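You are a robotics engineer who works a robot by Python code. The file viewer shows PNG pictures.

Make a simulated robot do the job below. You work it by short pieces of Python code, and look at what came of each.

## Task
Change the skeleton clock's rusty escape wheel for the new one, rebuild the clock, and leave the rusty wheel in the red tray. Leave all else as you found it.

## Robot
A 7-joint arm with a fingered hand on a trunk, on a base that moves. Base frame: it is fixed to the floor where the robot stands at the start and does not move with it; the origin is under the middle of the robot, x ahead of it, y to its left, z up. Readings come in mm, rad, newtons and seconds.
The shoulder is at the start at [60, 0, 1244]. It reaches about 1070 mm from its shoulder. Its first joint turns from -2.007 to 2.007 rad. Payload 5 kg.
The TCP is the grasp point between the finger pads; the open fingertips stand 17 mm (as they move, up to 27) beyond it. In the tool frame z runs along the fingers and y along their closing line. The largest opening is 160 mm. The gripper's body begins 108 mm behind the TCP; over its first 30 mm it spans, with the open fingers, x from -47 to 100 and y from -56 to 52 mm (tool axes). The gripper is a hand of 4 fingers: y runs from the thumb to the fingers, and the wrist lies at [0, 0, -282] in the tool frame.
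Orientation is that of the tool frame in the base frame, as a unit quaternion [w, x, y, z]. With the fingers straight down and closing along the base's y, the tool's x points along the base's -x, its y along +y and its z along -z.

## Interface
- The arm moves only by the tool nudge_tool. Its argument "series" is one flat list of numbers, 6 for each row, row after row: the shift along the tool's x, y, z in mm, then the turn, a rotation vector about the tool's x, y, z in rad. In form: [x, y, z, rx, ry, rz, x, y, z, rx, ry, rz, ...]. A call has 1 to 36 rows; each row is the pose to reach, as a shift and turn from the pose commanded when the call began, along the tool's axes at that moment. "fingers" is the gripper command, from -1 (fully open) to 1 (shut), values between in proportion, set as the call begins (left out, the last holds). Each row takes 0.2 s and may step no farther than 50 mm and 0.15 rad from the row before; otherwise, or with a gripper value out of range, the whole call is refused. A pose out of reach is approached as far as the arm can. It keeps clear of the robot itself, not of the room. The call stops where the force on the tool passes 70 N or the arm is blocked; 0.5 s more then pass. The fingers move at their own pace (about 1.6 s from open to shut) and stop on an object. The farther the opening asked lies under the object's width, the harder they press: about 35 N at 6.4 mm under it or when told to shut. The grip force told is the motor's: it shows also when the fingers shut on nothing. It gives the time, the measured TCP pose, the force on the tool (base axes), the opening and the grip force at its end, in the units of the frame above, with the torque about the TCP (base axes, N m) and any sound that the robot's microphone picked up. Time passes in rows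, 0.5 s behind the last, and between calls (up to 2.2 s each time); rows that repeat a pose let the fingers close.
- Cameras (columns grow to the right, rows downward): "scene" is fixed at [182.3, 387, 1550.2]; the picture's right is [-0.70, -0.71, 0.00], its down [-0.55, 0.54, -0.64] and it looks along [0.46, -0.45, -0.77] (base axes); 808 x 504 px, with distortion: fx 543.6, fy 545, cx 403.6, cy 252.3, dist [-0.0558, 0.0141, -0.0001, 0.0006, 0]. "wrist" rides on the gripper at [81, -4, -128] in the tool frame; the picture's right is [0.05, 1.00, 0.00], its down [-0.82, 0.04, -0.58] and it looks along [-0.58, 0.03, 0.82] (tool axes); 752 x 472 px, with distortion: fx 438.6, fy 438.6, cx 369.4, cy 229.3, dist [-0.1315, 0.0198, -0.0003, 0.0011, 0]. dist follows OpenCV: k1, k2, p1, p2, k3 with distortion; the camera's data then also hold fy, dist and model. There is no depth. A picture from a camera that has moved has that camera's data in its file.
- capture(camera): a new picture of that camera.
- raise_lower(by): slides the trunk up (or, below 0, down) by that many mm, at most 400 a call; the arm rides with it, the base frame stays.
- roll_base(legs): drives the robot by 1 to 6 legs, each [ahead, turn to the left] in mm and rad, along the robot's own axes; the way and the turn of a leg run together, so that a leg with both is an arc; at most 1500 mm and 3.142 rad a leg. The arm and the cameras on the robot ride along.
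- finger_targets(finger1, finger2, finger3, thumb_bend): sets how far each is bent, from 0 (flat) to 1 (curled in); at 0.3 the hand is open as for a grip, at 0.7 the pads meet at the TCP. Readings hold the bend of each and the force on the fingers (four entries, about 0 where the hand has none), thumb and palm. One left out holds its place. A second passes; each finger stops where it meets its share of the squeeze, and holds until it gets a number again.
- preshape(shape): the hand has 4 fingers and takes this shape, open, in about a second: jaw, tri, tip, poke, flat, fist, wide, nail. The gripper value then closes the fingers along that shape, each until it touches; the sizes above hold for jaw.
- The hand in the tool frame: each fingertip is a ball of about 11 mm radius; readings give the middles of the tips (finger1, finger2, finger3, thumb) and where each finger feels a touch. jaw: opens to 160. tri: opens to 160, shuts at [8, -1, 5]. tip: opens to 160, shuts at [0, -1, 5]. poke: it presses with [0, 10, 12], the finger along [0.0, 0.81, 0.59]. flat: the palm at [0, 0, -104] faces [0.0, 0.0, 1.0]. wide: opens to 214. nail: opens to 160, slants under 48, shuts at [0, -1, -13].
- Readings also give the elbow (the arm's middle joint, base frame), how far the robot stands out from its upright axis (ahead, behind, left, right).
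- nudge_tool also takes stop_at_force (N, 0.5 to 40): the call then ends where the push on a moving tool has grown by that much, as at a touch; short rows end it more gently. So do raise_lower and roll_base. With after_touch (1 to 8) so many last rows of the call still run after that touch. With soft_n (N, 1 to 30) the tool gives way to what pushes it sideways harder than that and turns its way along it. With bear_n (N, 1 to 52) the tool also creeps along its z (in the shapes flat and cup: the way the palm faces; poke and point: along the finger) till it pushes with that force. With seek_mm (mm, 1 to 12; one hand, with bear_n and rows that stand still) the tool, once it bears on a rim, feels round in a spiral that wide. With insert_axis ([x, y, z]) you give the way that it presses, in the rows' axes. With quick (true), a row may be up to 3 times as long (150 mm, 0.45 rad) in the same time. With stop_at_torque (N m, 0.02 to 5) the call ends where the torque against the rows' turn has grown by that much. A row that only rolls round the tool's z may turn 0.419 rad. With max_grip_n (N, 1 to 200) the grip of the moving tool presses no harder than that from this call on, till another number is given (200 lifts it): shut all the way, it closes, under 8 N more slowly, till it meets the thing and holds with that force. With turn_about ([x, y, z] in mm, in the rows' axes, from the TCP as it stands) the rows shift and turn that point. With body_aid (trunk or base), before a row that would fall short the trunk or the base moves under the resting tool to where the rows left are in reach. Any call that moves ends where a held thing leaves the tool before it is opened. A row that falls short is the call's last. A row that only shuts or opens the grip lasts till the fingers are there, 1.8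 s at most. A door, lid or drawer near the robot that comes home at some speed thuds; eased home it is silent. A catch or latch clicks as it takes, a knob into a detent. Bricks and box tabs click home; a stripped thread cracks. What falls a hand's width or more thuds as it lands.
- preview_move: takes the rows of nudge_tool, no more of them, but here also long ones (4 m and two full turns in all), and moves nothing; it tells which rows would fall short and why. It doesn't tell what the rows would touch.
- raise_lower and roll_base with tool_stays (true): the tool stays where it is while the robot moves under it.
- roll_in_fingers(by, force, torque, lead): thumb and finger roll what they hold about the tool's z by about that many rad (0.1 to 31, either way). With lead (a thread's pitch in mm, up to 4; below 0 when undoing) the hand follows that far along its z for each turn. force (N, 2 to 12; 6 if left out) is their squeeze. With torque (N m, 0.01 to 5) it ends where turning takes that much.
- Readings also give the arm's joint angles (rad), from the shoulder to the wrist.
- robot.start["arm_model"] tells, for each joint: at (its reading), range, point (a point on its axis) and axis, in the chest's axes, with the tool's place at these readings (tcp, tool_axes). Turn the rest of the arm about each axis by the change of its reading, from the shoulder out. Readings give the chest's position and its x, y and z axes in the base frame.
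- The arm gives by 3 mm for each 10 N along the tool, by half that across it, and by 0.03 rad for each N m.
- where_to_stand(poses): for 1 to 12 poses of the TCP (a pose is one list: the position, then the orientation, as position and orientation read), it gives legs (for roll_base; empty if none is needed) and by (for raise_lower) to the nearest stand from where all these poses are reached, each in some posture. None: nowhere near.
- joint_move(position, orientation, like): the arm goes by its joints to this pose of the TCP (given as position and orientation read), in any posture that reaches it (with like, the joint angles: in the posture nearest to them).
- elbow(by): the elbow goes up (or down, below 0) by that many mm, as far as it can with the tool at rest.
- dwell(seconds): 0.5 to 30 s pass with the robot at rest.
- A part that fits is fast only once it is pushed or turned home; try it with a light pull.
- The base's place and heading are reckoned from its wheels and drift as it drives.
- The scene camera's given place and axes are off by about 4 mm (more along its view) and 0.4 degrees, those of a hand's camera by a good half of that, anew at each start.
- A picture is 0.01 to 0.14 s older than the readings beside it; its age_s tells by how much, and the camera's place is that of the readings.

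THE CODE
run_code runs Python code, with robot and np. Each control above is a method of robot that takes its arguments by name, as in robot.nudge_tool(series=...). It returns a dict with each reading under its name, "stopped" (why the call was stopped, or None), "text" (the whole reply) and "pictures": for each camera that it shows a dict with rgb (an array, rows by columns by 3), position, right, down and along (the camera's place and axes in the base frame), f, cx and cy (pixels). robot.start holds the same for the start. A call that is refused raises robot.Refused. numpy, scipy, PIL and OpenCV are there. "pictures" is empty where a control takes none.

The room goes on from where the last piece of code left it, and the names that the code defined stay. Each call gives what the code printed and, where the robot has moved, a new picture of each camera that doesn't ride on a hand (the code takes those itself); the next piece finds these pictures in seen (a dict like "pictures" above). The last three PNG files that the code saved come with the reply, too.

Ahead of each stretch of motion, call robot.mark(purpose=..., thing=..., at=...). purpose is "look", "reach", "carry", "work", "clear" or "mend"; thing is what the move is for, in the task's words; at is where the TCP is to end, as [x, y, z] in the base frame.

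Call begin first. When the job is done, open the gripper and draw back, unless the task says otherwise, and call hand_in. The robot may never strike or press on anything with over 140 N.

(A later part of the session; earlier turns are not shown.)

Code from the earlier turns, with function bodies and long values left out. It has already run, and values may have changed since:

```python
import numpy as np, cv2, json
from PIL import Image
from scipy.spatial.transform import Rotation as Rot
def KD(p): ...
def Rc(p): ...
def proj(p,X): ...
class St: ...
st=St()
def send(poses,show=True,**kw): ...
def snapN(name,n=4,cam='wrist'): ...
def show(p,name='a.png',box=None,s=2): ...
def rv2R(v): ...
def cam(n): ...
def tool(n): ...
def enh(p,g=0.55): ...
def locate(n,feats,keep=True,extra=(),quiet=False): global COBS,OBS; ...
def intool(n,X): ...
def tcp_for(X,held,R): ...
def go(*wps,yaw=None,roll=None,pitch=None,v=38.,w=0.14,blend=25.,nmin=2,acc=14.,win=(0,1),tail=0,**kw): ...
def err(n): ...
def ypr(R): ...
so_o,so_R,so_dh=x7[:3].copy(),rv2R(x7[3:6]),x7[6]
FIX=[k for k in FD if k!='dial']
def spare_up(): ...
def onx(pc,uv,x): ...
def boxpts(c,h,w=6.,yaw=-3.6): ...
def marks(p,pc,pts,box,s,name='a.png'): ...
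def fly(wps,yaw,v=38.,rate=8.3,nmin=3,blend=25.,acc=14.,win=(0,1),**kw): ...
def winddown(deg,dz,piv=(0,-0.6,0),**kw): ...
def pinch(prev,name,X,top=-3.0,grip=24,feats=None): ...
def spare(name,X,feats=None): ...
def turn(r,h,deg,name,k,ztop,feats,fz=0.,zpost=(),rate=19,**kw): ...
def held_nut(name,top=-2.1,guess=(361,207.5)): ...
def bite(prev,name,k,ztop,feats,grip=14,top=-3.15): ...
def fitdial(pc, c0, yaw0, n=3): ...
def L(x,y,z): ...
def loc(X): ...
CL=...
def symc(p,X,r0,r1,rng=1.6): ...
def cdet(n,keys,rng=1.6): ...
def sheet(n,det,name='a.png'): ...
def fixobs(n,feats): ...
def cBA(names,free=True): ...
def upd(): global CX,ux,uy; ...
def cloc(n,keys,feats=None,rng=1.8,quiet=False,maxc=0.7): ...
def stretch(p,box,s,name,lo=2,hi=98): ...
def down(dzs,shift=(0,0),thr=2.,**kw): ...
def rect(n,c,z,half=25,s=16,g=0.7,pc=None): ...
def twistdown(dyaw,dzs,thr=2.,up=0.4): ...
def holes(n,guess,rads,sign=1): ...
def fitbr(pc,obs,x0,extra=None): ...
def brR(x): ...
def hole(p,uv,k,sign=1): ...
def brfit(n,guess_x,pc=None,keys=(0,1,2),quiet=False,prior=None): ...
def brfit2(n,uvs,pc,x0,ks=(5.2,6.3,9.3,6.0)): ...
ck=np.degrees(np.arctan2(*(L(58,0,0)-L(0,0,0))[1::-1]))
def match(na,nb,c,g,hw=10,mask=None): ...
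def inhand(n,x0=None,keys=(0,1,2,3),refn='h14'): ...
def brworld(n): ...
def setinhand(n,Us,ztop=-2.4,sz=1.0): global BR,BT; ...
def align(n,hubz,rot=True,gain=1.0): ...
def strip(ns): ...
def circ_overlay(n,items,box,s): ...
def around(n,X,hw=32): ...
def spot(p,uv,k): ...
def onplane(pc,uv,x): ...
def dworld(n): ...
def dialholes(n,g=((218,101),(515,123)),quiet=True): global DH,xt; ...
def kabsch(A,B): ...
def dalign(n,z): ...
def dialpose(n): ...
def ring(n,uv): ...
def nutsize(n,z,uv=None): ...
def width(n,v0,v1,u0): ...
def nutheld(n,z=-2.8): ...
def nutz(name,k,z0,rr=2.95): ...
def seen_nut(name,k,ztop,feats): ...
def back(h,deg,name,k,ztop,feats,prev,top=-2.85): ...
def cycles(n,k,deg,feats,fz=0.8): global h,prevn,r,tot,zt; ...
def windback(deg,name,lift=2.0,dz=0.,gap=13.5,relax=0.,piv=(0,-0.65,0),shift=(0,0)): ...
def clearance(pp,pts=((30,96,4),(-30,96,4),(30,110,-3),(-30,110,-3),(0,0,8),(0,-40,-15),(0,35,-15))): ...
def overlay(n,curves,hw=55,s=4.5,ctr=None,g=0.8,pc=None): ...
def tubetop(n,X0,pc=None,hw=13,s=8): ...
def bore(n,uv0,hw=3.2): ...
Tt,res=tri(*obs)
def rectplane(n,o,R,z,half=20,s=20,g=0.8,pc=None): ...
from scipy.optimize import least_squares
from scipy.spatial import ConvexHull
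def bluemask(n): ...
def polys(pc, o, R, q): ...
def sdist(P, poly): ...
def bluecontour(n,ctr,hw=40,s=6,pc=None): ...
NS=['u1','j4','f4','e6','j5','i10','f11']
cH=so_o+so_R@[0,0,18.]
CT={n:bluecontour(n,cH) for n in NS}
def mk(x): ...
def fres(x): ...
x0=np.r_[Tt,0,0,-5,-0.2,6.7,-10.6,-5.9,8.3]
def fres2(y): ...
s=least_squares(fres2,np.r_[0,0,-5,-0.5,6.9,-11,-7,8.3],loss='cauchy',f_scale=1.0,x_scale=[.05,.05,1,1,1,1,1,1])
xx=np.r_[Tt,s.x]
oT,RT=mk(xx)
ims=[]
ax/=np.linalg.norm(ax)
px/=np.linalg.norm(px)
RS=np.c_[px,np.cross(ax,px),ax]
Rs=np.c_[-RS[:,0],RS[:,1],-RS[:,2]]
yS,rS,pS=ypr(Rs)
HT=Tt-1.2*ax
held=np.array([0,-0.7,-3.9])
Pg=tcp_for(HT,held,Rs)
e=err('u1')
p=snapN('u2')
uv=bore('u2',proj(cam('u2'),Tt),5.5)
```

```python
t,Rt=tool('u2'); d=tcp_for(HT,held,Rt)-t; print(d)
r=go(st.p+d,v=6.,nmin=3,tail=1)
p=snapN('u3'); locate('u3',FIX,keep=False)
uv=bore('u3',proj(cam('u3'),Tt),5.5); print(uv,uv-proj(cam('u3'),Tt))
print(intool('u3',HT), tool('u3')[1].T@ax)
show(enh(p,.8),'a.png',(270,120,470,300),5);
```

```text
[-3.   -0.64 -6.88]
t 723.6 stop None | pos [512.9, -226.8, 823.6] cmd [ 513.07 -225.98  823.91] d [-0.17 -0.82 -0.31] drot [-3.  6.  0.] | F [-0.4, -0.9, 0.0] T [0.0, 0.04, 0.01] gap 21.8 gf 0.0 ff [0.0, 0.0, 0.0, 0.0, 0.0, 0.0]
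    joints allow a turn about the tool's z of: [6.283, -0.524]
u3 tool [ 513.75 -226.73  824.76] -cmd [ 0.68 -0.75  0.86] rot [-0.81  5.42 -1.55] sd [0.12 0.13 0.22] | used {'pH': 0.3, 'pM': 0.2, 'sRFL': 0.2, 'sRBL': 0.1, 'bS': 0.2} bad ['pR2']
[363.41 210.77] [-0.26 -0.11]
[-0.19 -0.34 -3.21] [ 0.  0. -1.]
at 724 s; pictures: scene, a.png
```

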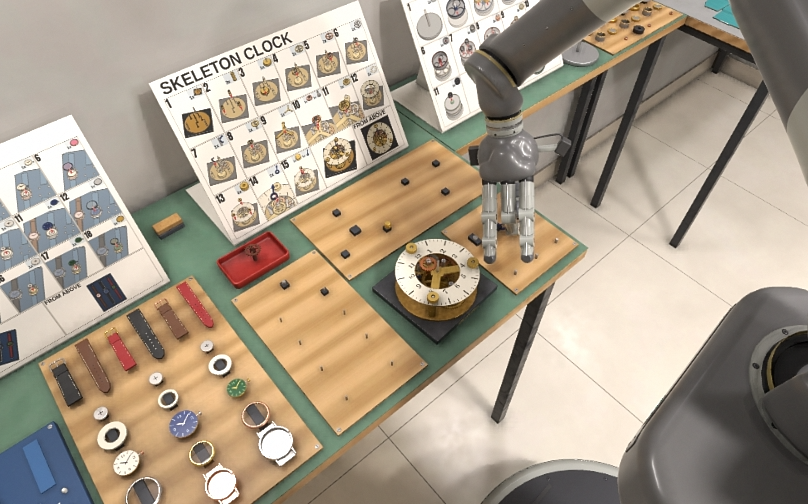

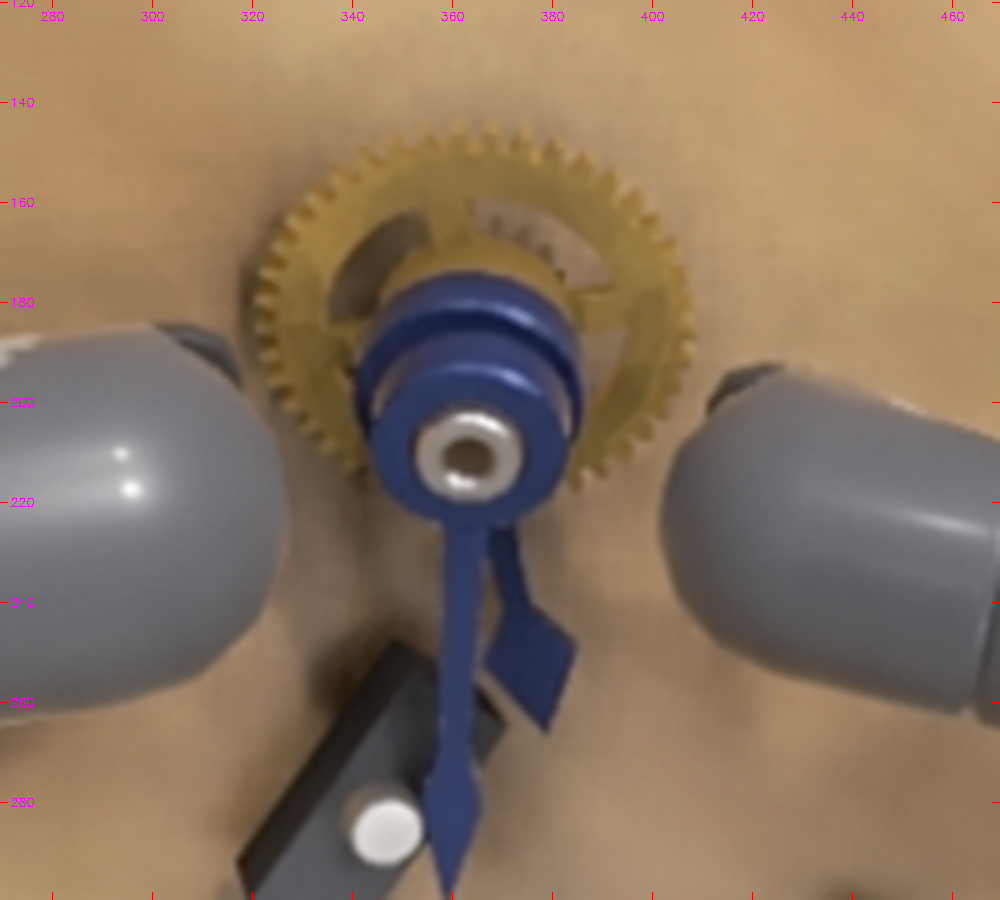

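```python
P1=st.p-0.6*ax
r=send([(P1,st.R)]*4,fingers=1,max_grip_n=12)
print(r['text'][r['text'].find('fingertips'):][:300])
p=snapN('u4'); locate('u4',FIX,keep=False)
uv=bore('u4',proj(cam('u4'),Tt),5.5); print(uv,uv-proj(cam('u4'),Tt))
print(intool('u4',HT), tool('u4')[1].T@ax)
show(enh(p,.8),'a.png',(270,120,470,300),5);
```

```text
t 725.9 stop None | pos [512.6, -226.5, 823.7] cmd [ 512.85 -225.95  823.35] d [-0.25 -0.55  0.35] drot [-3.  6.  0.] | F [-0.6, 0.2, 1.2] T [0.02, 0.03, 0.01] gap 3.6 gf 11.7 ff [0.0, 11.2, 0.1, 0.0, 10.1, 0.1]
    mean force: [-0.68, 0.51, 1.15] / touch: [-, [-0.4, 5.0, -2.4], -, [1.1, -8.0, -0.5]] / joints allow a turn about the tool's z of: [6.283, -0.524]
fingertips: [[29.3, 101.5, 1.7], [0.0, 12.4, -10.8], [-30.2, 100.2, 2.1], [-0.2, -16.4, -12.9]]
touch: [-, [-0.4, 5.0, -2.4], -, [1.1, -8.0, -0.5]]
joint angles: [0.702, 1.127, 0.417, 1.487, -0.899, 1.227, -2.508]
elbow: [349.4, -225.5, 1372.8]
joints allow a turn about the tool's z of: [6.283, -0.5
u4 tool [ 513.31 -226.37  824.73] -cmd [ 0.46 -0.42  1.39] rot [-0.95  5.13 -0.63] sd [0.12 0.13 0.22] | used {'pH': 0.3, 'pM': 0.1, 'sRFL': 0.2, 'sRBL': 0.1, 'bS': 0.3} bad ['pR2']
[359.2  211.83] [-2.98  0.34]
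[-0.33 -0.85 -3.42] [ 0.  0. -1.]
at 726 s; pictures: scene, a.png
```

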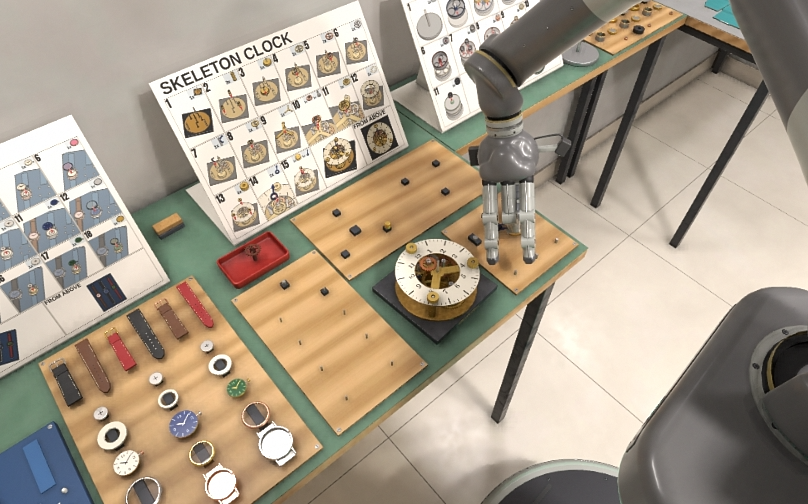

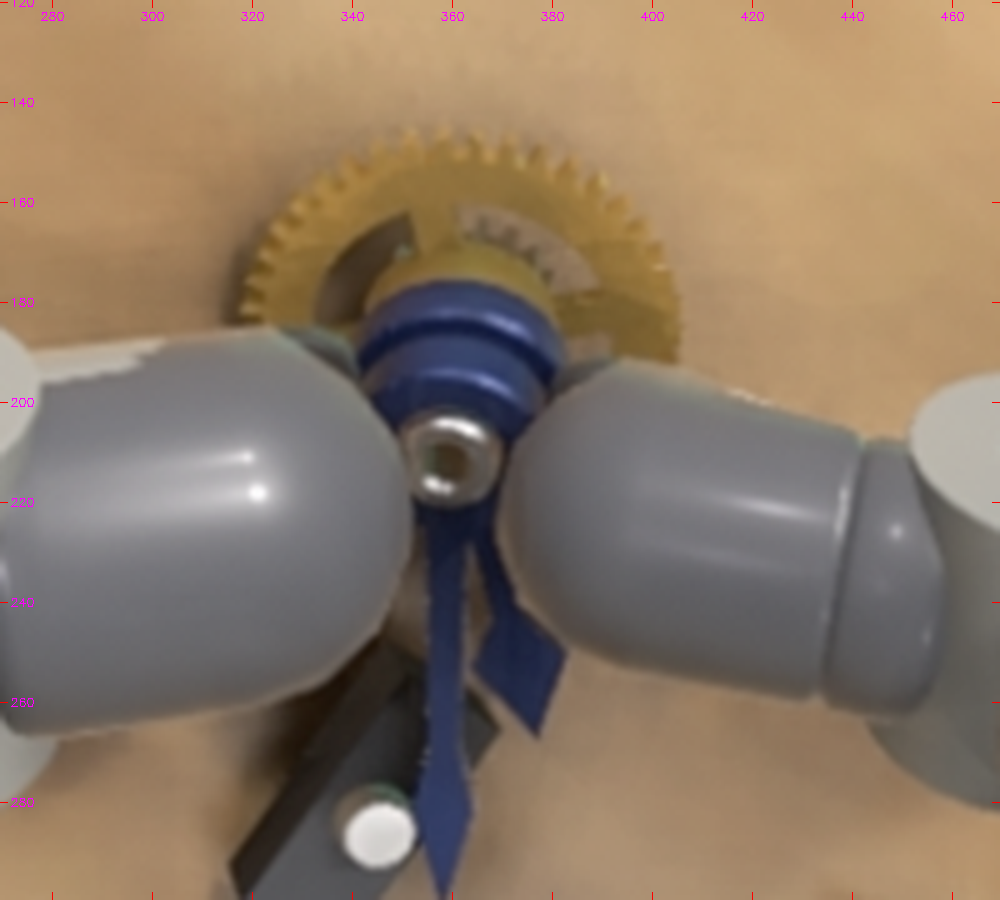

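```python
import re
k=0
for i,(P,R,r_) in enumerate(st.log):
    t=r_.get('text','')
    if 'shape: nail' in t and r_.get('grasp_force',0)>5:
        m=re.search(r'touch: (.*)',t); f=re.search(r'fingertips: (.*)',t)
        if m:
            ft=eval(f.group(1))
            print(i,round(r_['t']),np.round(P,0),r_['finger_gap'],r_['grasp_force'],m.group(1),ft[1],ft[3],r_['force'])
```

```text
4], -, [-1.4, -8.6, -0.7]] [0.2, 14.9, -11.1] [0.5, -17.1, -13.7] [1.4, 2.4, -0.5]
224 513 [495. -77. 864.] 9.6 13.6 [-, [0.0, 8.1, -2.1], -, [1.9, -8.6, -1.7]] [0.0, 16.1, -11.4] [-0.3, -17.9, -14.5] [1.2, -0.6, 2.3]
225 516 [495. -76. 864.] 9.2 13.9 [-, [-0.1, 9.3, -1.8], -, [1.7, -9.7, -1.9]] [0.0, 15.3, -11.9] [-0.3, -17.9, -14.5] [-0.8, 0.0, 2.8]
227 520 [494. -77. 865.] 8.9 14.2 [-, [2.8, 8.7, -1.1], -, [-1.2, -8.5, -2.7]] [-0.2, 14.5, -10.5] [-0.2, -18.4, -13.6] [1.6, 0.9, 1.0]
228 523 [494. -77. 865.] 7.3 14.5 [-, [2.4, 8.3, -0.5], -, [-2.0, -10.0, -1.7]] [-0.2, 14.5, -10.5] [-0.2, -18.4, -13.6] [1.6, 3.0, 0.4]
230 528 [495. -77. 864.] 7.5 14.2 [-, [-1.8, 7.7, -1.8], -, [3.3, -8.9, -1.8]] [0.1, 14.9, -11.2] [0.1, -17.2, -13.9] [1.0, -0.6, 0.3]
231 531 [495. -76. 864.] 6.4 13.6 [-, [-2.4, 7.8, -0.9], -, [3.1, -8.9, -1.0]] [0.1, 14.9, -11.2] [0.1, -17.2, -13.9] [2.1, 0.9, 0.1]
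233 535 [495. -77. 863.] 10.2 13.7 [-, [1.1, 8.9, -1.9], -, [1.1, -8.7, -1.4]] [1.0, 16.3, -12.3] [-1.2, -18.1, -14.1] [0.6, -0.5, 1.2]
234 540 [495. -76. 863.] 8.7 14.3 [-, [1.1, 8.5, -2.4], -, [0.7, -10.2, -2.8]] [0.3, 16.1, -10.8] [-1.2, -18.1, -14.1] [-0.9, 0.0, 0.4]
236 544 [495. -76. 863.] 7.7 14.0 [-, [-0.8, 8.4, -2.0], -, [2.5, -8.6, -2.7]] [0.0, 15.3, -11.1] [-0.6, -17.8, -13.0] [1.4, 0.3, 1.8]
237 547 [495. -76. 864.] 7.1 13.5 [-, [1.7, 7.0, -1.1], -, [0.1, -10.5, -0.6]] [0.0, 15.3, -11.1] [-0.6, -17.8, -13.0] [-1.5, 0.4, 2.3]
238 548 [495. -76. 865.] 6.2 14.4 [-, [0.4, 8.0, -1.7], -, [-0.1, -10.7, -0.6]] [0.3, 15.2, -9.7] [-0.6, -17.8, -13.0] [-0.6, 0.3, -4.4]
242 558 [ 746. -172.  819.] 7.9 14.0 [-, [-2.6, 6.7, -3.4], -, [2.7, -9.9, -2.4]] [-0.2, 13.8, -12.1] [-0.3, -18.1, -13.8] [0.2, 0.5, 0.2]
243 564 [585. -27. 878.] 6.9 14.2 [-, [-1.2, 7.6, -1.8], -, [2.8, -8.3, -2.6]] [-0.3, 13.8, -10.8] [-0.3, -18.1, -13.8] [0.4, -0.7, 0.1]
244 566 [586. -27. 866.] 6.5 13.9 [-, [-1.4, 8.4, -1.0], -, [0.4, -9.2, -1.3]] [0.4, 14.4, -11.2] [0.4, -16.7, -13.5] [-0.4, -0.3, 1.2]
245 568 [585. -27. 867.] 6.6 13.4 [-, [-0.7, 8.1, -0.2], -, [-0.2, -8.8, -1.6]] [0.4, 14.4, -11.2] [0.4, -16.7, -13.5] [-3.0, 0.8, 2.2]
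247 573 [584. -26. 867.] 9.3 14.1 [-, [-0.6, 8.3, -1.1], -, [1.7, -10.3, -2.5]] [-0.1, 14.8, -10.8] [-0.6, -17.9, -13.8] [0.4, 1.2, -0.9]
248 576 [584. -28. 866.] 8.6 13.4 [-, [-0.4, 7.4, -1.8], -, [2.1, -10.6, -1.7]] [-0.1, 14.8, -10.8] [-0.6, -17.9, -13.8] [-2.7, 3.2, 0.8]
250 581 [584. -26. 866.] 8.5 14.0 [-, [1.5, 9.5, -1.1], -, [-2.6, -8.3, -1.8]] [0.5, 16.7, -11.1] [-0.2, -16.9, -12.8] [-0.5, -1.0, 2.1]
251 584 [585. -27. 865.] 7.3 13.8 [-, [2.0, 7.3, -0.4], -, [-2.1, -9.0, -0.7]] [0.1, 15.6, -10.2] [-0.2, -16.9, -12.8] [0.0, -0.9, -0.3]
253 588 [585. -25. 865.] 9.1 13.8 [-, [-1.8, 7.9, -2.4], -, [3.3, -8.9, -2.7]] [0.0, 14.9, -10.9] [0.2, -18.8, -14.1] [-0.8, 0.3, 2.2]
254 592 [585. -28. 865.] 8.0 14.0 [-, [-3.3, 7.4, -1.0], -, [2.9, -10.6, -2.2]] [-0.7, 13.2, -10.4] [0.2, -18.8, -14.1] [-5.0, 1.5, 2.5]
256 597 [585. -26. 865.] 8.2 13.8 [-, [-1.2, 8.1, -0.8], -, [0.4, -9.8, -1.4]] [-0.5, 14.7, -11.3] [0.2, -18.3, -14.2] [-2.8, -1.1, 1.7]
257 600 [586. -28. 865.] 7.6 13.7 [-, [-0.5, 8.1, -1.1], -, [0.1, -10.4, -0.7]] [-0.5, 14.7, -11.3] [-0.3, -17.6, -12.9] [-5.7, 2.5, -0.1]
259 606 [585. -26. 865.] 8.5 14.1 [-, [2.5, 9.2, -2.1], -, [-1.9, -9.1, -2.6]] [0.3, 16.0, -11.4] [0.2, -17.1, -13.9] [-1.1, -0.2, 0.5]
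260 609 [585. -26. 864.] 8.7 14.2 [-, [2.3, 8.6, -1.3], -, [-3.0, -8.3, -1.9]] [0.5, 15.0, -12.0] [0.2, -17.1, -13.9] [-2.3, -0.8, 2.4]
262 613 [585. -25. 864.] 8.5 14.4 [-, [-1.3, 7.3, -2.1], -, [1.5, -9.7, -1.6]] [0.2, 14.9, -11.1] [0.5, -19.0, -13.6] [-2.4, 0.3, 0.9]
263 616 [585. -29. 864.] 7.4 14.2 [-, [-1.0, 6.4, -1.9], -, [0.4, -11.2, -1.4]] [1.0, 13.8, -10.7] [-0.1, -18.7, -12.2] [-7.6, 1.1, 0.0]
265 622 [586. -26. 864.] 7.9 13.9 [-, [1.5, 8.6, -1.8], -, [-0.7, -8.2, -1.5]] [0.3, 14.8, -10.8] [0.2, -17.3, -13.1] [-2.6, 0.3, 1.1]
266 626 [585. -27. 863.] 5.8 13.6 [-, [-2.8, 7.6, -0.7], -, [0.6, -10.1, -0.8]] [0.1, 13.7, -11.0] [0.2, -17.3, -13.1] [-0.3, 0.6, -0.7]
268 629 [583. -27. 864.] 8.9 13.9 [-, [-1.6, 7.9, -1.3], -, [1.3, -9.2, -1.6]] [-0.3, 15.6, -10.8] [0.4, -18.7, -14.7] [1.5, -1.2, 0.5]
269 631 [583. -27. 863.] 8.8 14.0 [-, [0.9, 8.3, -1.3], -, [-0.2, -9.9, -1.2]] [-0.3, 15.6, -10.8] [0.6, -18.4, -12.7] [0.3, 0.3, 1.5]
270 632 [583. -27. 863.] 7.8 14.0 [-, [-2.0, 6.9, -2.0], -, [1.1, -8.9, -1.9]] [-0.2, 14.4, -11.4] [0.6, -18.4, -12.7] [0.5, -0.2, 0.0]
271 633 [583. -27. 865.] 7.4 13.9 [-, [-2.0, 7.3, -2.3], -, [2.0, -9.0, -1.5]] [-0.2, 14.4, -11.4] [0.6, -18.4, -12.7] [1.6, 1.3, -0.9]
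272 634 [583. -27. 866.] 7.2 13.4 [-, [-2.1, 7.8, -2.3], -, [2.4, -9.0, -1.2]] [-0.5, 13.6, -10.4] [0.6, -18.4, -12.7] [1.9, -0.8, -1.6]
276 643 [ 672. -210.  819.] 8.7 14.0 [-, [2.2, 6.7, -2.5], -, [-1.5, -10.1, -2.5]] [0.4, 14.3, -11.7] [-0.3, -19.1, -14.3] [0.5, 0.6, 2.3]
277 649 [491.  19. 879.] 6.4 13.7 [-, [1.7, 7.6, -0.7], -, [-2.4, -9.5, -1.2]] [-0.1, 15.0, -9.8] [0.4, -18.3, -13.5] [-0.3, 1.0, 0.6]
278 650 [490.  18. 864.] 6.8 13.5 [-, [1.8, 7.7, -1.0], -, [-1.9, -10.6, -2.0]] [-0.1, 15.0, -9.8] [0.4, -18.3, -13.5] [-0.6, -1.5, 1.2]
279 652 [490.  18. 865.] 7.5 13.8 [-, [-1.1, 7.8, -1.5], -, [0.3, -9.7, -2.2]] [-0.7, 14.0, -12.6] [0.0, -16.6, -13.9] [-0.7, -0.1, 0.0]
280 655 [492.  18. 866.] 7.6 14.3 [-, [-0.8, 7.4, -2.2], -, [-0.1, -8.7, -2.2]] [-0.7, 14.0, -12.6] [0.5, -18.6, -14.5] [-2.2, 5.5, 0.8]
282 660 [491.  18. 866.] 7.4 13.4 [-, [1.6, 8.1, -0.9], -, [-3.5, -8.9, -1.7]] [-0.3, 15.4, -10.9] [0.0, -15.8, -14.0] [0.2, -0.6, 1.6]
283 663 [491.  20. 865.] 7.1 13.8 [-, [1.1, 7.4, -1.3], -, [-1.4, -9.3, -2.8]] [-0.5, 14.8, -11.7] [0.2, -17.7, -13.9] [-0.5, -1.8, 0.0]
285 666 [490.  18. 865.] 7.7 14.8 [-, [2.4, 8.3, -1.6], -, [-3.2, -9.6, -2.1]] [0.5, 14.9, -11.9] [-0.8, -18.0, -14.3] [-0.4, -0.2, 0.2]
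286 669 [492.  19. 865.] 7.4 14.1 [-, [0.3, 8.7, -1.8], -, [-1.8, -8.8, -1.1]] [0.5, 14.9, -11.9] [-0.7, -17.2, -12.5] [-4.1, 2.3, 1.2]
288 674 [490.  18. 865.] 6.8 13.6 [-, [2.4, 8.3, -2.2], -, [-3.0, -9.6, -1.1]] [0.3, 15.4, -11.5] [-0.4, -16.9, -14.0] [-0.3, -0.2, -0.3]
289 677 [491.  18. 864.] 6.5 13.9 [-, [1.7, 8.8, -1.8], -, [-3.1, -8.2, -0.9]] [0.3, 15.4, -11.5] [-0.4, -16.9, -14.0] [1.1, 2.5, -0.4]
291 682 [490.  18. 864.] 9.0 13.7 [-, [0.6, 8.1, -2.0], -, [-4.8, -8.6, -2.7]] [-0.1, 14.8, -13.2] [0.2, -17.5, -13.8] [1.2, -0.2, -0.4]
292 684 [491.  20. 864.] 8.3 14.0 [-, [0.4, 6.8, -2.3], -, [-2.4, -9.3, -2.4]] [0.5, 13.9, -11.4] [0.2, -17.5, -13.8] [-1.3, -0.8, 0.8]
294 689 [490.  18. 864.] 8.2 14.4 [-, [2.3, 7.7, -2.6], -, [-2.9, -9.1, -1.8]] [0.2, 15.2, -11.2] [0.3, -17.9, -13.7] [1.0, 1.3, 0.8]
295 692 [492.  18. 864.] 7.5 13.7 [-, [1.5, 7.7, -1.9], -, [-1.8, -8.9, -2.9]] [0.2, 15.2, -11.2] [-0.5, -17.1, -13.1] [-1.7, 2.5, 0.4]
297 696 [490.  18. 863.] 7.5 13.8 [-, [2.0, 8.5, -1.5], -, [-3.8, -9.8, -0.7]] [0.2, 15.7, -10.6] [-0.9, -18.0, -12.8] [0.5, 0.4, 2.0]
298 699 [491.  20. 863.] 7.2 13.9 [-, [0.0, 7.3, -1.6], -, [-2.0, -8.2, -0.3]] [-0.1, 13.5, -11.4] [-0.9, -18.0, -12.8] [-0.3, -0.1, 3.0]
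300 704 [490.  19. 863.] 7.7 14.2 [-, [2.7, 8.6, -1.9], -, [-3.1, -9.9, -1.2]] [-0.2, 14.2, -11.5] [-0.3, -18.0, -13.7] [1.1, -0.5, 1.6]
301 707 [491.  20. 863.] 7.0 13.8 [-, [1.9, 7.1, -1.9], -, [-2.4, -10.1, -1.2]] [0.1, 14.1, -11.0] [-0.3, -18.0, -13.7] [-2.5, -2.6, -1.2]
303 711 [490.  19. 863.] 8.0 13.6 [-, [1.8, 7.4, -1.1], -, [-3.3, -9.3, -1.9]] [0.2, 15.5, -11.3] [0.1, -18.2, -13.8] [-0.3, 0.1, 0.6]
304 715 [491.  20. 863.] 6.5 14.2 [-, [-3.4, 8.0, -0.6], -, [3.4, -8.6, -1.7]] [-0.4, 14.0, -10.4] [0.1, -18.2, -13.8] [-0.3, 0.4, 0.4]
305 716 [491.  20. 864.] 6.4 14.1 [-, [-0.9, 7.8, -1.3], -, [0.8, -9.8, -2.0]] [-0.6, 15.3, -11.1] [0.3, -17.7, -13.4] [0.0, -1.0, -0.3]
306 716 [491.  20. 866.] 6.3 13.9 [-, [-0.4, 7.5, -1.5], -, [1.9, -9.9, -1.5]] [-0.9, 14.6, -10.1] [0.3, -17.7, -13.4] [-0.4, -0.3, -1.9]
311 726 [ 513. -226.  823.] 3.6 11.7 [-, [-0.4, 5.0, -2.4], -, [1.1, -8.0, -0.5]] [0.0, 12.4, -10.8] [-0.2, -16.4, -12.9] [-0.6, 0.2, 1.2]
at 726 s; pictures: none, as the robot has not moved
```

```python
Xarb=L(*CL['arb']); print(Xarb,ck)
robot.mark(purpose='carry',thing='the hands with their wheels',at=[float(Xarb[0]),float(Xarb[1]),875.])
r=go(st.p+[1,0,8],st.p+[1,0,24],yaw=yS-6,roll=rS*0.55,pitch=pS*0.55,v=7.,acc=3.,blend=4,win=(0.3,1),tail=1)
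p=snapN('u5'); locate('u5',FIX,keep=False)
show(enh(p,.8),'a.png',(270,120,470,320),5);
uv=bore('u5',(359.2,211.8),5.5); print(uv)
```

```text
[524.8  -27.93 883.46] 1.2753329514329776
t 727.5 stop None | pos [513.5, -227.1, 848.4] cmd [ 513.85 -225.95  847.35] d [-0.35 -1.15  1.05] drot [-1.  2.  6.] | F [-0.9, -0.1, -0.2] T [0.01, 0.01, 0.0] gap 3.6 gf 11.9 ff [0.0, 10.1, 0.0, 0.1, 10.3, 0.0]
    touch: [-, [-1.4, 3.9, -2.0], -, [-0.4, -9.1, -1.4]] / joints allow a turn about the tool's z of: [6.283, -0.873]
u5 tool [ 513.77 -226.18  848.23] -cmd [-0.08 -0.23  0.88] rot [-0.71  4.17  5.09] sd [0.11 0.11 0.19] | used {'pH': 0.2, 'pM': 0.2, 'pR2': 0.3, 'sRFL': 0.4, 'sRBL': 0.0, 'bS': 0.6, 'bdF': 0.3} bad ['pE']
[359.22 211.18]
at 728 s; pictures: scene, a.png
```

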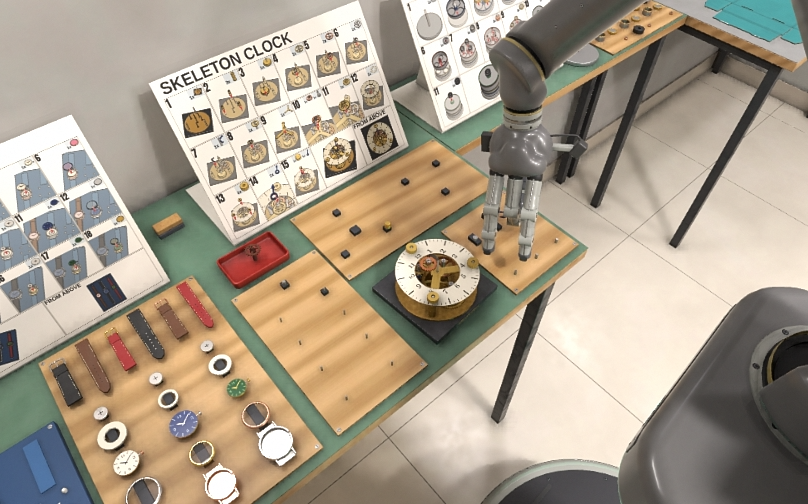

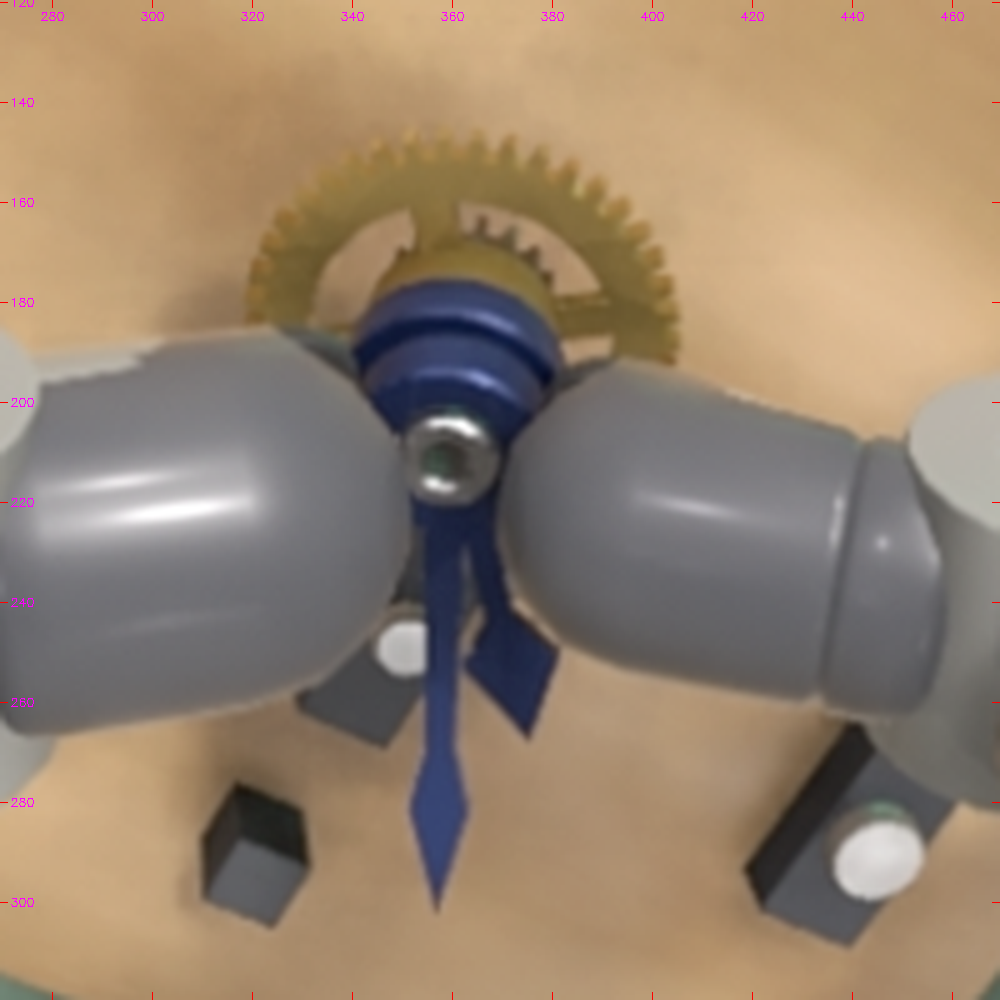

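```python
def samp(pc,X,ch=None):
    uv=proj(pc,X.reshape(-1,3)).astype(np.float32); im=pc['rgb'].astype(np.float32)
    v=cv2.remap(im,uv[:,0].reshape(1,-1) if len(uv)<32000 else uv[:,0].reshape(X.shape[:2]),uv[:,1].reshape(1,-1) if len(uv)<32000 else uv[:,1].reshape(X.shape[:2]),cv2.INTER_CUBIC)
    return v.reshape(X.shape[:-1]+(3,))
def polar(pc,c,R,rs,angs):
    A,Rr=np.meshgrid(np.radians(angs),rs); X=c+np.stack([Rr*np.cos(A),Rr*np.sin(A),0*A],-1)@R.T
    return samp(pc,X)
Wc=so_o+so_R@[0,0,5.2]
angs=np.arange(30,330,0.5); rs=np.arange(18,4,-0.1); ims=[]
for n in ['u1','u2','u3','j4','f4','i10']:
    P=polar(cam(n),Wc,RS,rs,angs); ims.append(cv2.resize(np.clip(P,0,255).astype(np.uint8),None,fx=2.4,fy=1.4,interpolation=cv2.INTER_CUBIC))
    sig=P[(rs>15.0)&(rs<16.2)].mean(0).sum(-1); sig=sig-cv2.GaussianBlur(sig[None],(0,0),12)[0]
    Ns=np.arange(30,60,.25); sp=[abs((sig*np.exp(-1j*N*np.radians(angs))).sum()) for N in Ns]; print(n,Ns[np.argmax(sp)],max(sp))
Image.fromarray(np.vstack(ims)).save('a.png')
```

```text
u1 42.5 7445.642141944404
u2 42.25 7803.285895459744
u3 42.5 5827.678777992696
j4 39.5 2767.374188929758
f4 38.75 3562.9759215104036
i10 38.5 4798.984448098882
at 728 s; pictures: a.png
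```

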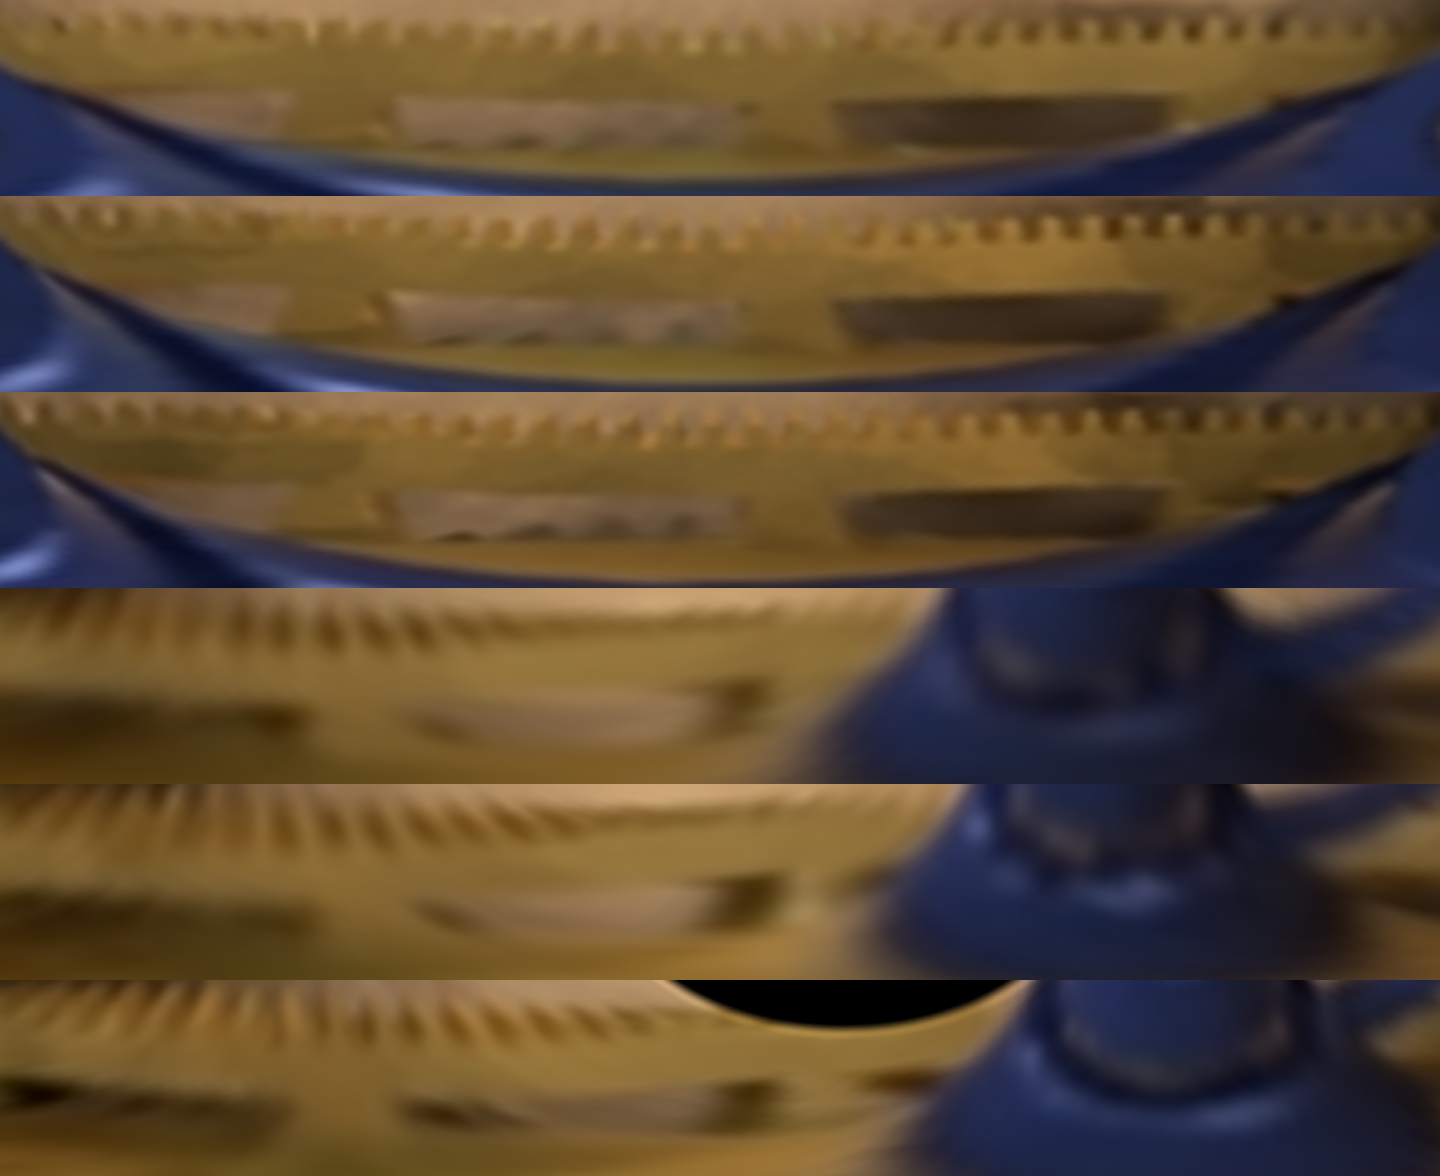

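```python
cM=L(19.3,0,0); print(cM,{k:np.round(v,2) for k,v in CL.items()})
names=['j6','j7','j8','j9','j10','k5','k9','k10','l1','l2','l3','l4','l5','l6','l9','l10']
ims=[]
for n in names:
    try:
        I=rect(n,(cM[0]-6,cM[1]),859.,half=24,s=7); cv2.putText(I,n,(5,20),0,0.7,(0,255,0),2); ims.append(I)
    except Exception as e: print(n,e); ims.append(np.zeros((336,336,3),np.uint8))
Image.fromarray(np.vstack([np.hstack(ims[i:i+4]) for i in range(0,16,4)])).save('a.png')
```

```text
[543.87 -26.96   0.  ] {'n12': array([ 58.27,  -0.43, 867.94]), 'n4': array([-32.98, -48.06, 867.84]), 'n8': array([-32.94,  47.  , 867.78]), 'arb': array([  0.22,  -0.55, 883.46]), 'third': array([ 10.14, -27.3 , 851.57]), 'fourth': array([ 31.94, -14.41, 851.66]), 'barrel': array([-29.67,  -0.68, 851.44]), 'pallet': array([ 32.  ,  30.23, 851.6 ]), 'esc': array([ 32.08,   7.98, 851.58])}
l3 'l3'
at 728 s; pictures: a.png
```

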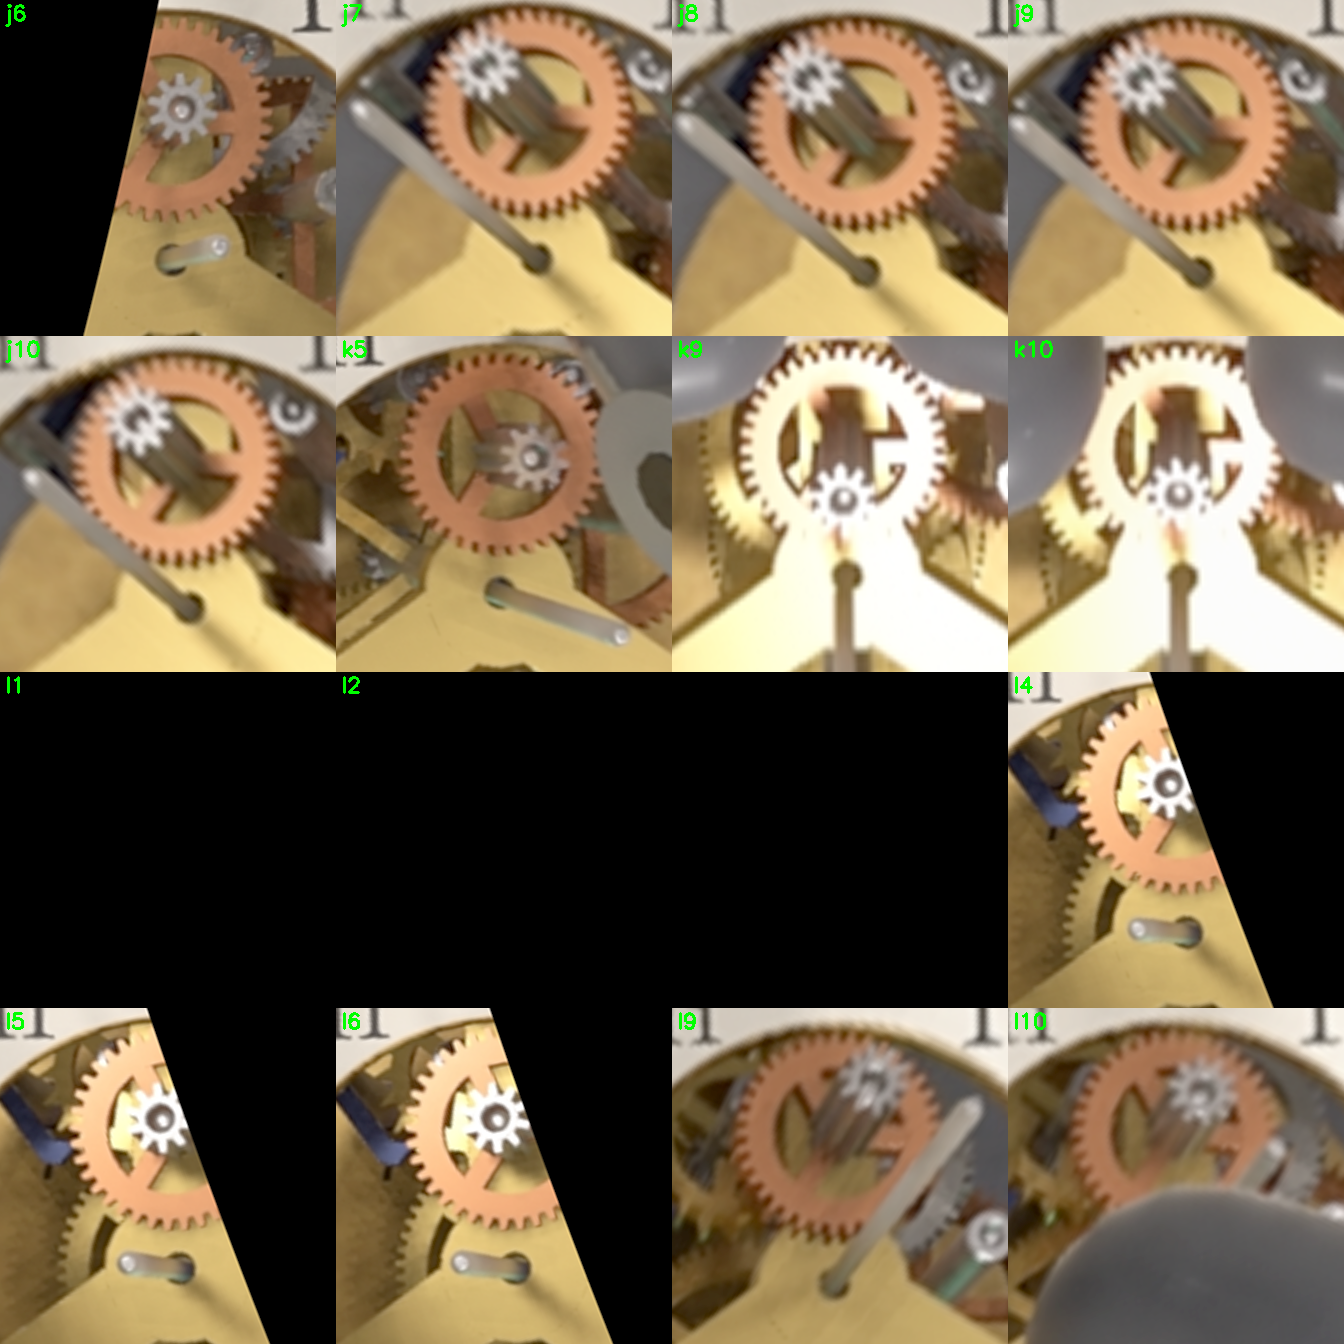

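```python
Rk=Rot.from_euler('z',ck,degrees=True).as_matrix()
def gearscan(n,c0,R,r0,r1,Ns,arc=(0,360),rng=1.2,step=0.15,ch=lambda P:P.sum(-1),pc=None):
    pc=cam(n) if pc is None else pc
    angs=np.arange(arc[0],arc[1],0.75); rs=np.linspace(r0,r1,4); best={}
    E=np.exp(-1j*np.outer(Ns,np.radians(angs)))
    for dx in np.arange(-rng,rng+.01,step):
        for dy in np.arange(-rng,rng+.01,step):
            sig=ch(polar(pc,c0+R@[dx,dy,0],R,rs,angs)).mean(0).astype(np.float32); sig=sig-cv2.GaussianBlur(sig[None],(0,0),360/np.mean(Ns)/0.75*0.7)[0]
            sig=sig/np.sqrt(cv2.GaussianBlur((sig**2)[None],(0,0),360/np.mean(Ns)/0.75)[0]+20)
            z=E@sig/len(angs)
            for N,v in zip(Ns,z):
                if N not in best or abs(v)>best[N][0]: best[N]=(round(float(abs(v)),3),round(float(dx),2),round(float(dy),2),round(float((-np.degrees(np.angle(v))/N)%(360/N)),2))
    return best
for n in ['j8','j10','k5','l9']:
    print(n,gearscan(n,np.r_[cM[:2],858.6],Rk,13.3,14.2,[33,34,35,36,37,38],rng=1.5,step=.25,ch=lambda P:P[...,0]-0.3*P[...,2]))
for n in ['u1','u2','u3']:
    print(n,gearscan(n,Wc,RS,15.0,16.0,[38,39,40,41,42,44],arc=(50,310),rng=2,step=.25,ch=lambda P:P[...,2]))
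```

```text
j8 {33: (0.193, -1.5, -1.5, 10.48), 34: (0.276, 1.5, 0.0, 5.54), 35: (0.338, 1.25, -0.25, 6.54), 36: (0.398, 0.5, -0.75, 7.14), 37: (0.63, 0.75, -1.25, 0.23), 38: (0.396, 1.25, -1.5, 4.55)}
j10 {33: (0.207, -1.5, -0.5, 1.59), 34: (0.268, -1.25, -1.0, 5.66), 35: (0.323, 1.0, 0.25, 6.76), 36: (0.428, 1.0, -1.5, 2.15), 37: (0.637, 0.5, -1.0, 0.73), 38: (0.389, 0.0, -0.5, 9.1)}
k5 {33: (0.181, 0.5, 1.5, 10.08), 34: (0.283, 1.25, 1.25, 4.35), 35: (0.345, 1.25, 1.0, 6.78), 36: (0.398, 1.0, 0.5, 8.47), 37: (0.622, 1.0, -0.25, 0.9), 38: (0.407, 0.5, 0.25, 9.41)}
l9 {33: (0.196, -1.5, 0.75, 5.26), 34: (0.231, 1.5, -0.75, 3.04), 35: (0.326, 0.0, 0.75, 4.73), 36: (0.438, 0.75, 0.5, 9.11), 37: (0.483, 0.5, 0.0, 0.64), 38: (0.364, 0.25, -0.5, 2.22)}
u1 {38: (0.217, -0.5, 1.5, 9.07), 39: (0.295, 0.0, 1.25, 3.58), 40: (0.378, -1.0, -0.75, 8.6), 41: (0.43, -0.5, -0.75, 4.11), 42: (0.444, -0.25, -0.25, 0.93), 44: (0.329, 0.75, -0.25, 0.73)}
u2 {38: (0.267, -0.5, 1.25, 8.17), 39: (0.329, 0.0, 1.0, 2.85), 40: (0.36, -1.0, -0.75, 8.39), 41: (0.412, -0.5, -0.5, 4.41), 42: (0.448, 0.0, -0.25, 0.57), 44: (0.294, 1.0, 0.0, 0.77)}
u3 {38: (0.226, -0.5, 1.0, 7.95), 39: (0.281, 0.25, 1.0, 3.52), 40: (0.332, -1.0, -1.0, 8.07), 41: (0.388, -0.5, -0.75, 4.11), 42: (0.416, -0.25, -0.25, 1.01), 44: (0.316, 0.25, 0.5, 3.41)}
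at 728 s; pictures: none, as the robot has not moved
```

```python
from scipy.ndimage import gaussian_filter
def rays(pc,U,V):
    K,D=KD(pc); n=cv2.undistortPointsIter(np.c_[U.ravel(),V.ravel()].astype(float)[:,None],K,D,None,None,(3,50,1e-9))[:,0]
    d=np.c_[n,np.ones(len(n))]@Rc(pc).T; return np.array(pc['position'],float),d
def gearsdf(x,y,N,ph,rt,rr,rw=None,phs=0,ws=1.4,rh=6.):
    r=np.hypot(x,y); a=np.arctan2(y,x); P=2*np.pi/N; t=np.abs((a-ph+P/2)%P-P/2)*r
    hw=(np.pi*rr/N)*(0.58-0.36*np.clip((r-rr)/(rt-rr),0,1.2)**1.5)
    d=np.minimum(r-rr,np.maximum(t-hw,r-rt))
    if rw is not None:
        b=(a-phs+np.pi/4)%(np.pi/2)-np.pi/4; sp=np.abs(r*np.sin(b))-ws
        win=np.maximum(np.maximum(r-rw,rh-r),-sp); d=np.maximum(d,-win)
    return d
class WF:
    def __init__(s,pc,c,R,arc=115,ss=2,hw=52,occl=None,rin=8.3):
        u=proj(pc,c); s.x0,s.y0=int(u[0])-hw,int(u[1])-hw; n=2*hw; s.ss=ss; s.n=n
        g=(np.arange(n*ss)+.5)/ss-.5; U,V=np.meshgrid(s.x0+g,s.y0+g); s.o,s.d=rays(pc,U,V)
        im=pc['rgb'].astype(float)[s.y0:s.y0+n,s.x0:s.x0+n]; s.im=im
        Uc,Vc=np.meshgrid(s.x0+np.arange(n),s.y0+np.arange(n)); o,d=rays(pc,Uc,Vc); ol=R.T@(o-c); dl=d@R; t=-ol[2]/dl[:,2]; X=ol+dl*t[:,None]
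        r=np.hypot(X[:,0],X[:,1]).reshape(n,n); a=np.degrees(np.arctan2(X[:,1],-X[:,0])).reshape(n,n)
        bad=gaussian_filter((im[...,2]>0.8*im[...,0]).astype(float),1.3)>0.03 if occl is None else occl(Uc,Vc,im)
        s.w=((r>rin)&(r<18.5)&(np.abs(a)<arc)&~bad).astype(float); s.sel=np.kron(gaussian_filter(s.w,2)>0.01,np.ones((ss,ss)))>0
    def mask(s,c,R,N,ph,rt,rr,rw,phs,ws,th):
        ol=R.T@(s.o-c); dl=s.d[s.sel.ravel()]@R; D=np.full(len(dl),9.)
        for z in np.linspace(0,-th,4):
            t=(z-ol[2])/dl[:,2]; D=np.minimum(D,gearsdf(ol[0]+dl[:,0]*t,ol[1]+dl[:,1]*t,N,ph,rt,rr,rw,phs,ws))
        M=np.zeros(s.sel.shape); M[s.sel]=1/(1+np.exp(np.clip(D/0.07,-30,30))); return gaussian_filter(M.reshape(s.n,s.ss,s.n,s.ss).mean((1,3)),0.8)
    def res(s,M,sg=3.5):
        w=s.w; G_=lambda A:gaussian_filter(A*w,sg); W=G_(1+0*w)+1e-9; mM=G_(M)/W; vM=G_(M*M)/W-mM**2; out=[]
        for I in (s.im[...,2],s.im[...,2]-0.45*s.im[...,0]):
            mI=G_(I)/W; b=(G_(I*M)/W-mI*mM)/(vM+0.01); out.append(((I-mI)-b*(M-mM))[w>0])
        return np.r_[out[0]/6,out[1]/3]
def frame(axis,xref):
    z=axis/np.linalg.norm(axis); x=xref-z*(xref@z); x/=np.linalg.norm(x); return np.c_[x,np.cross(z,x),z]
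WFs={n:WF(cam(n),Wc,RS) for n in ['u1','u2','u3']}
for N,ph in ((40,8.4),(41,4.2),(42,0.9),(43,0),(44,0.8)):
    def f(x):
        c=Wc+RS@np.r_[x[:2],0.3]; R=frame(Tt-c,RS[:,0]); return np.concatenate([w.res(w.mask(c,R,N,x[2],x[3],x[4],x[5],x[6],x[7],1.4)) for w in WFs.values()])
    best=None
    for p0 in np.arange(4)/4*2*np.pi/N:
        x0=np.r_[-.3,-.3,p0,16.4,14.8,11,np.radians(12),1.4]; c0=np.sum(f(x0)**2)
        if best is None or c0<best[0]: best=(c0,x0)
    s=least_squares(f,best[1],diff_step=None,x_scale=[1,1,.05,1,1,1,.05,1],max_nfev=25,loss='soft_l1'); print(N,round(s.cost),np.round(s.x,3),np.degrees(s.x[[2,6]]))
```

```text
40 5177 [ 0.34  0.16  0.15 16.57 15.45 11.25  0.23  1.59] [ 8.88 13.16]
41 4557 [ 0.45  0.21  0.07 16.61 15.37 11.28  0.24  1.61] [ 3.78 13.82]
42 4160 [ 0.6  -0.03  0.11 16.83 15.5  11.46  0.24  1.66] [ 6.53 13.53]
43 3949 [ 0.87 -0.17  0.02 16.99 15.65 11.65  0.25  1.72] [ 1.33 14.16]
44 4217 [ 1.31 -0.23 -0.06 17.19 15.89 11.88  0.28  1.73] [-3.13 16.25]
at 728 s; pictures: none, as the robot has not moved
```

```python
c=Wc+RS@np.r_[0.7,-0.1,0.3]; R=frame(Tt-c,RS[:,0]); ims=[]
for n in ['u2','u3']:
    I=rectplane(n,c,R,0,19,19,g=1.0).astype(float); b=I[...,2]; b=(b-gaussian_filter(b,25))*3+128; ims.append(np.vstack([I,np.clip(np.dstack([b]*3),0,255)]).astype(np.uint8))
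Image.fromarray(np.hstack(ims)).save('a.png')
ims=[]
for n in ['m1','m2','m3']:
    print(n,tool(n)[0])
    ims.append(show(st.pics[n],None,(305,50,425,210),4.2))
Image.fromarray(np.hstack(ims)).save('b.png')
```

```text
m1 [529.43 -33.75 911.4 ]
m2 [529.06 -34.13 885.14]
m3 [528.31 -33.4  884.72]
at 728 s; pictures: a.png, b.png
```

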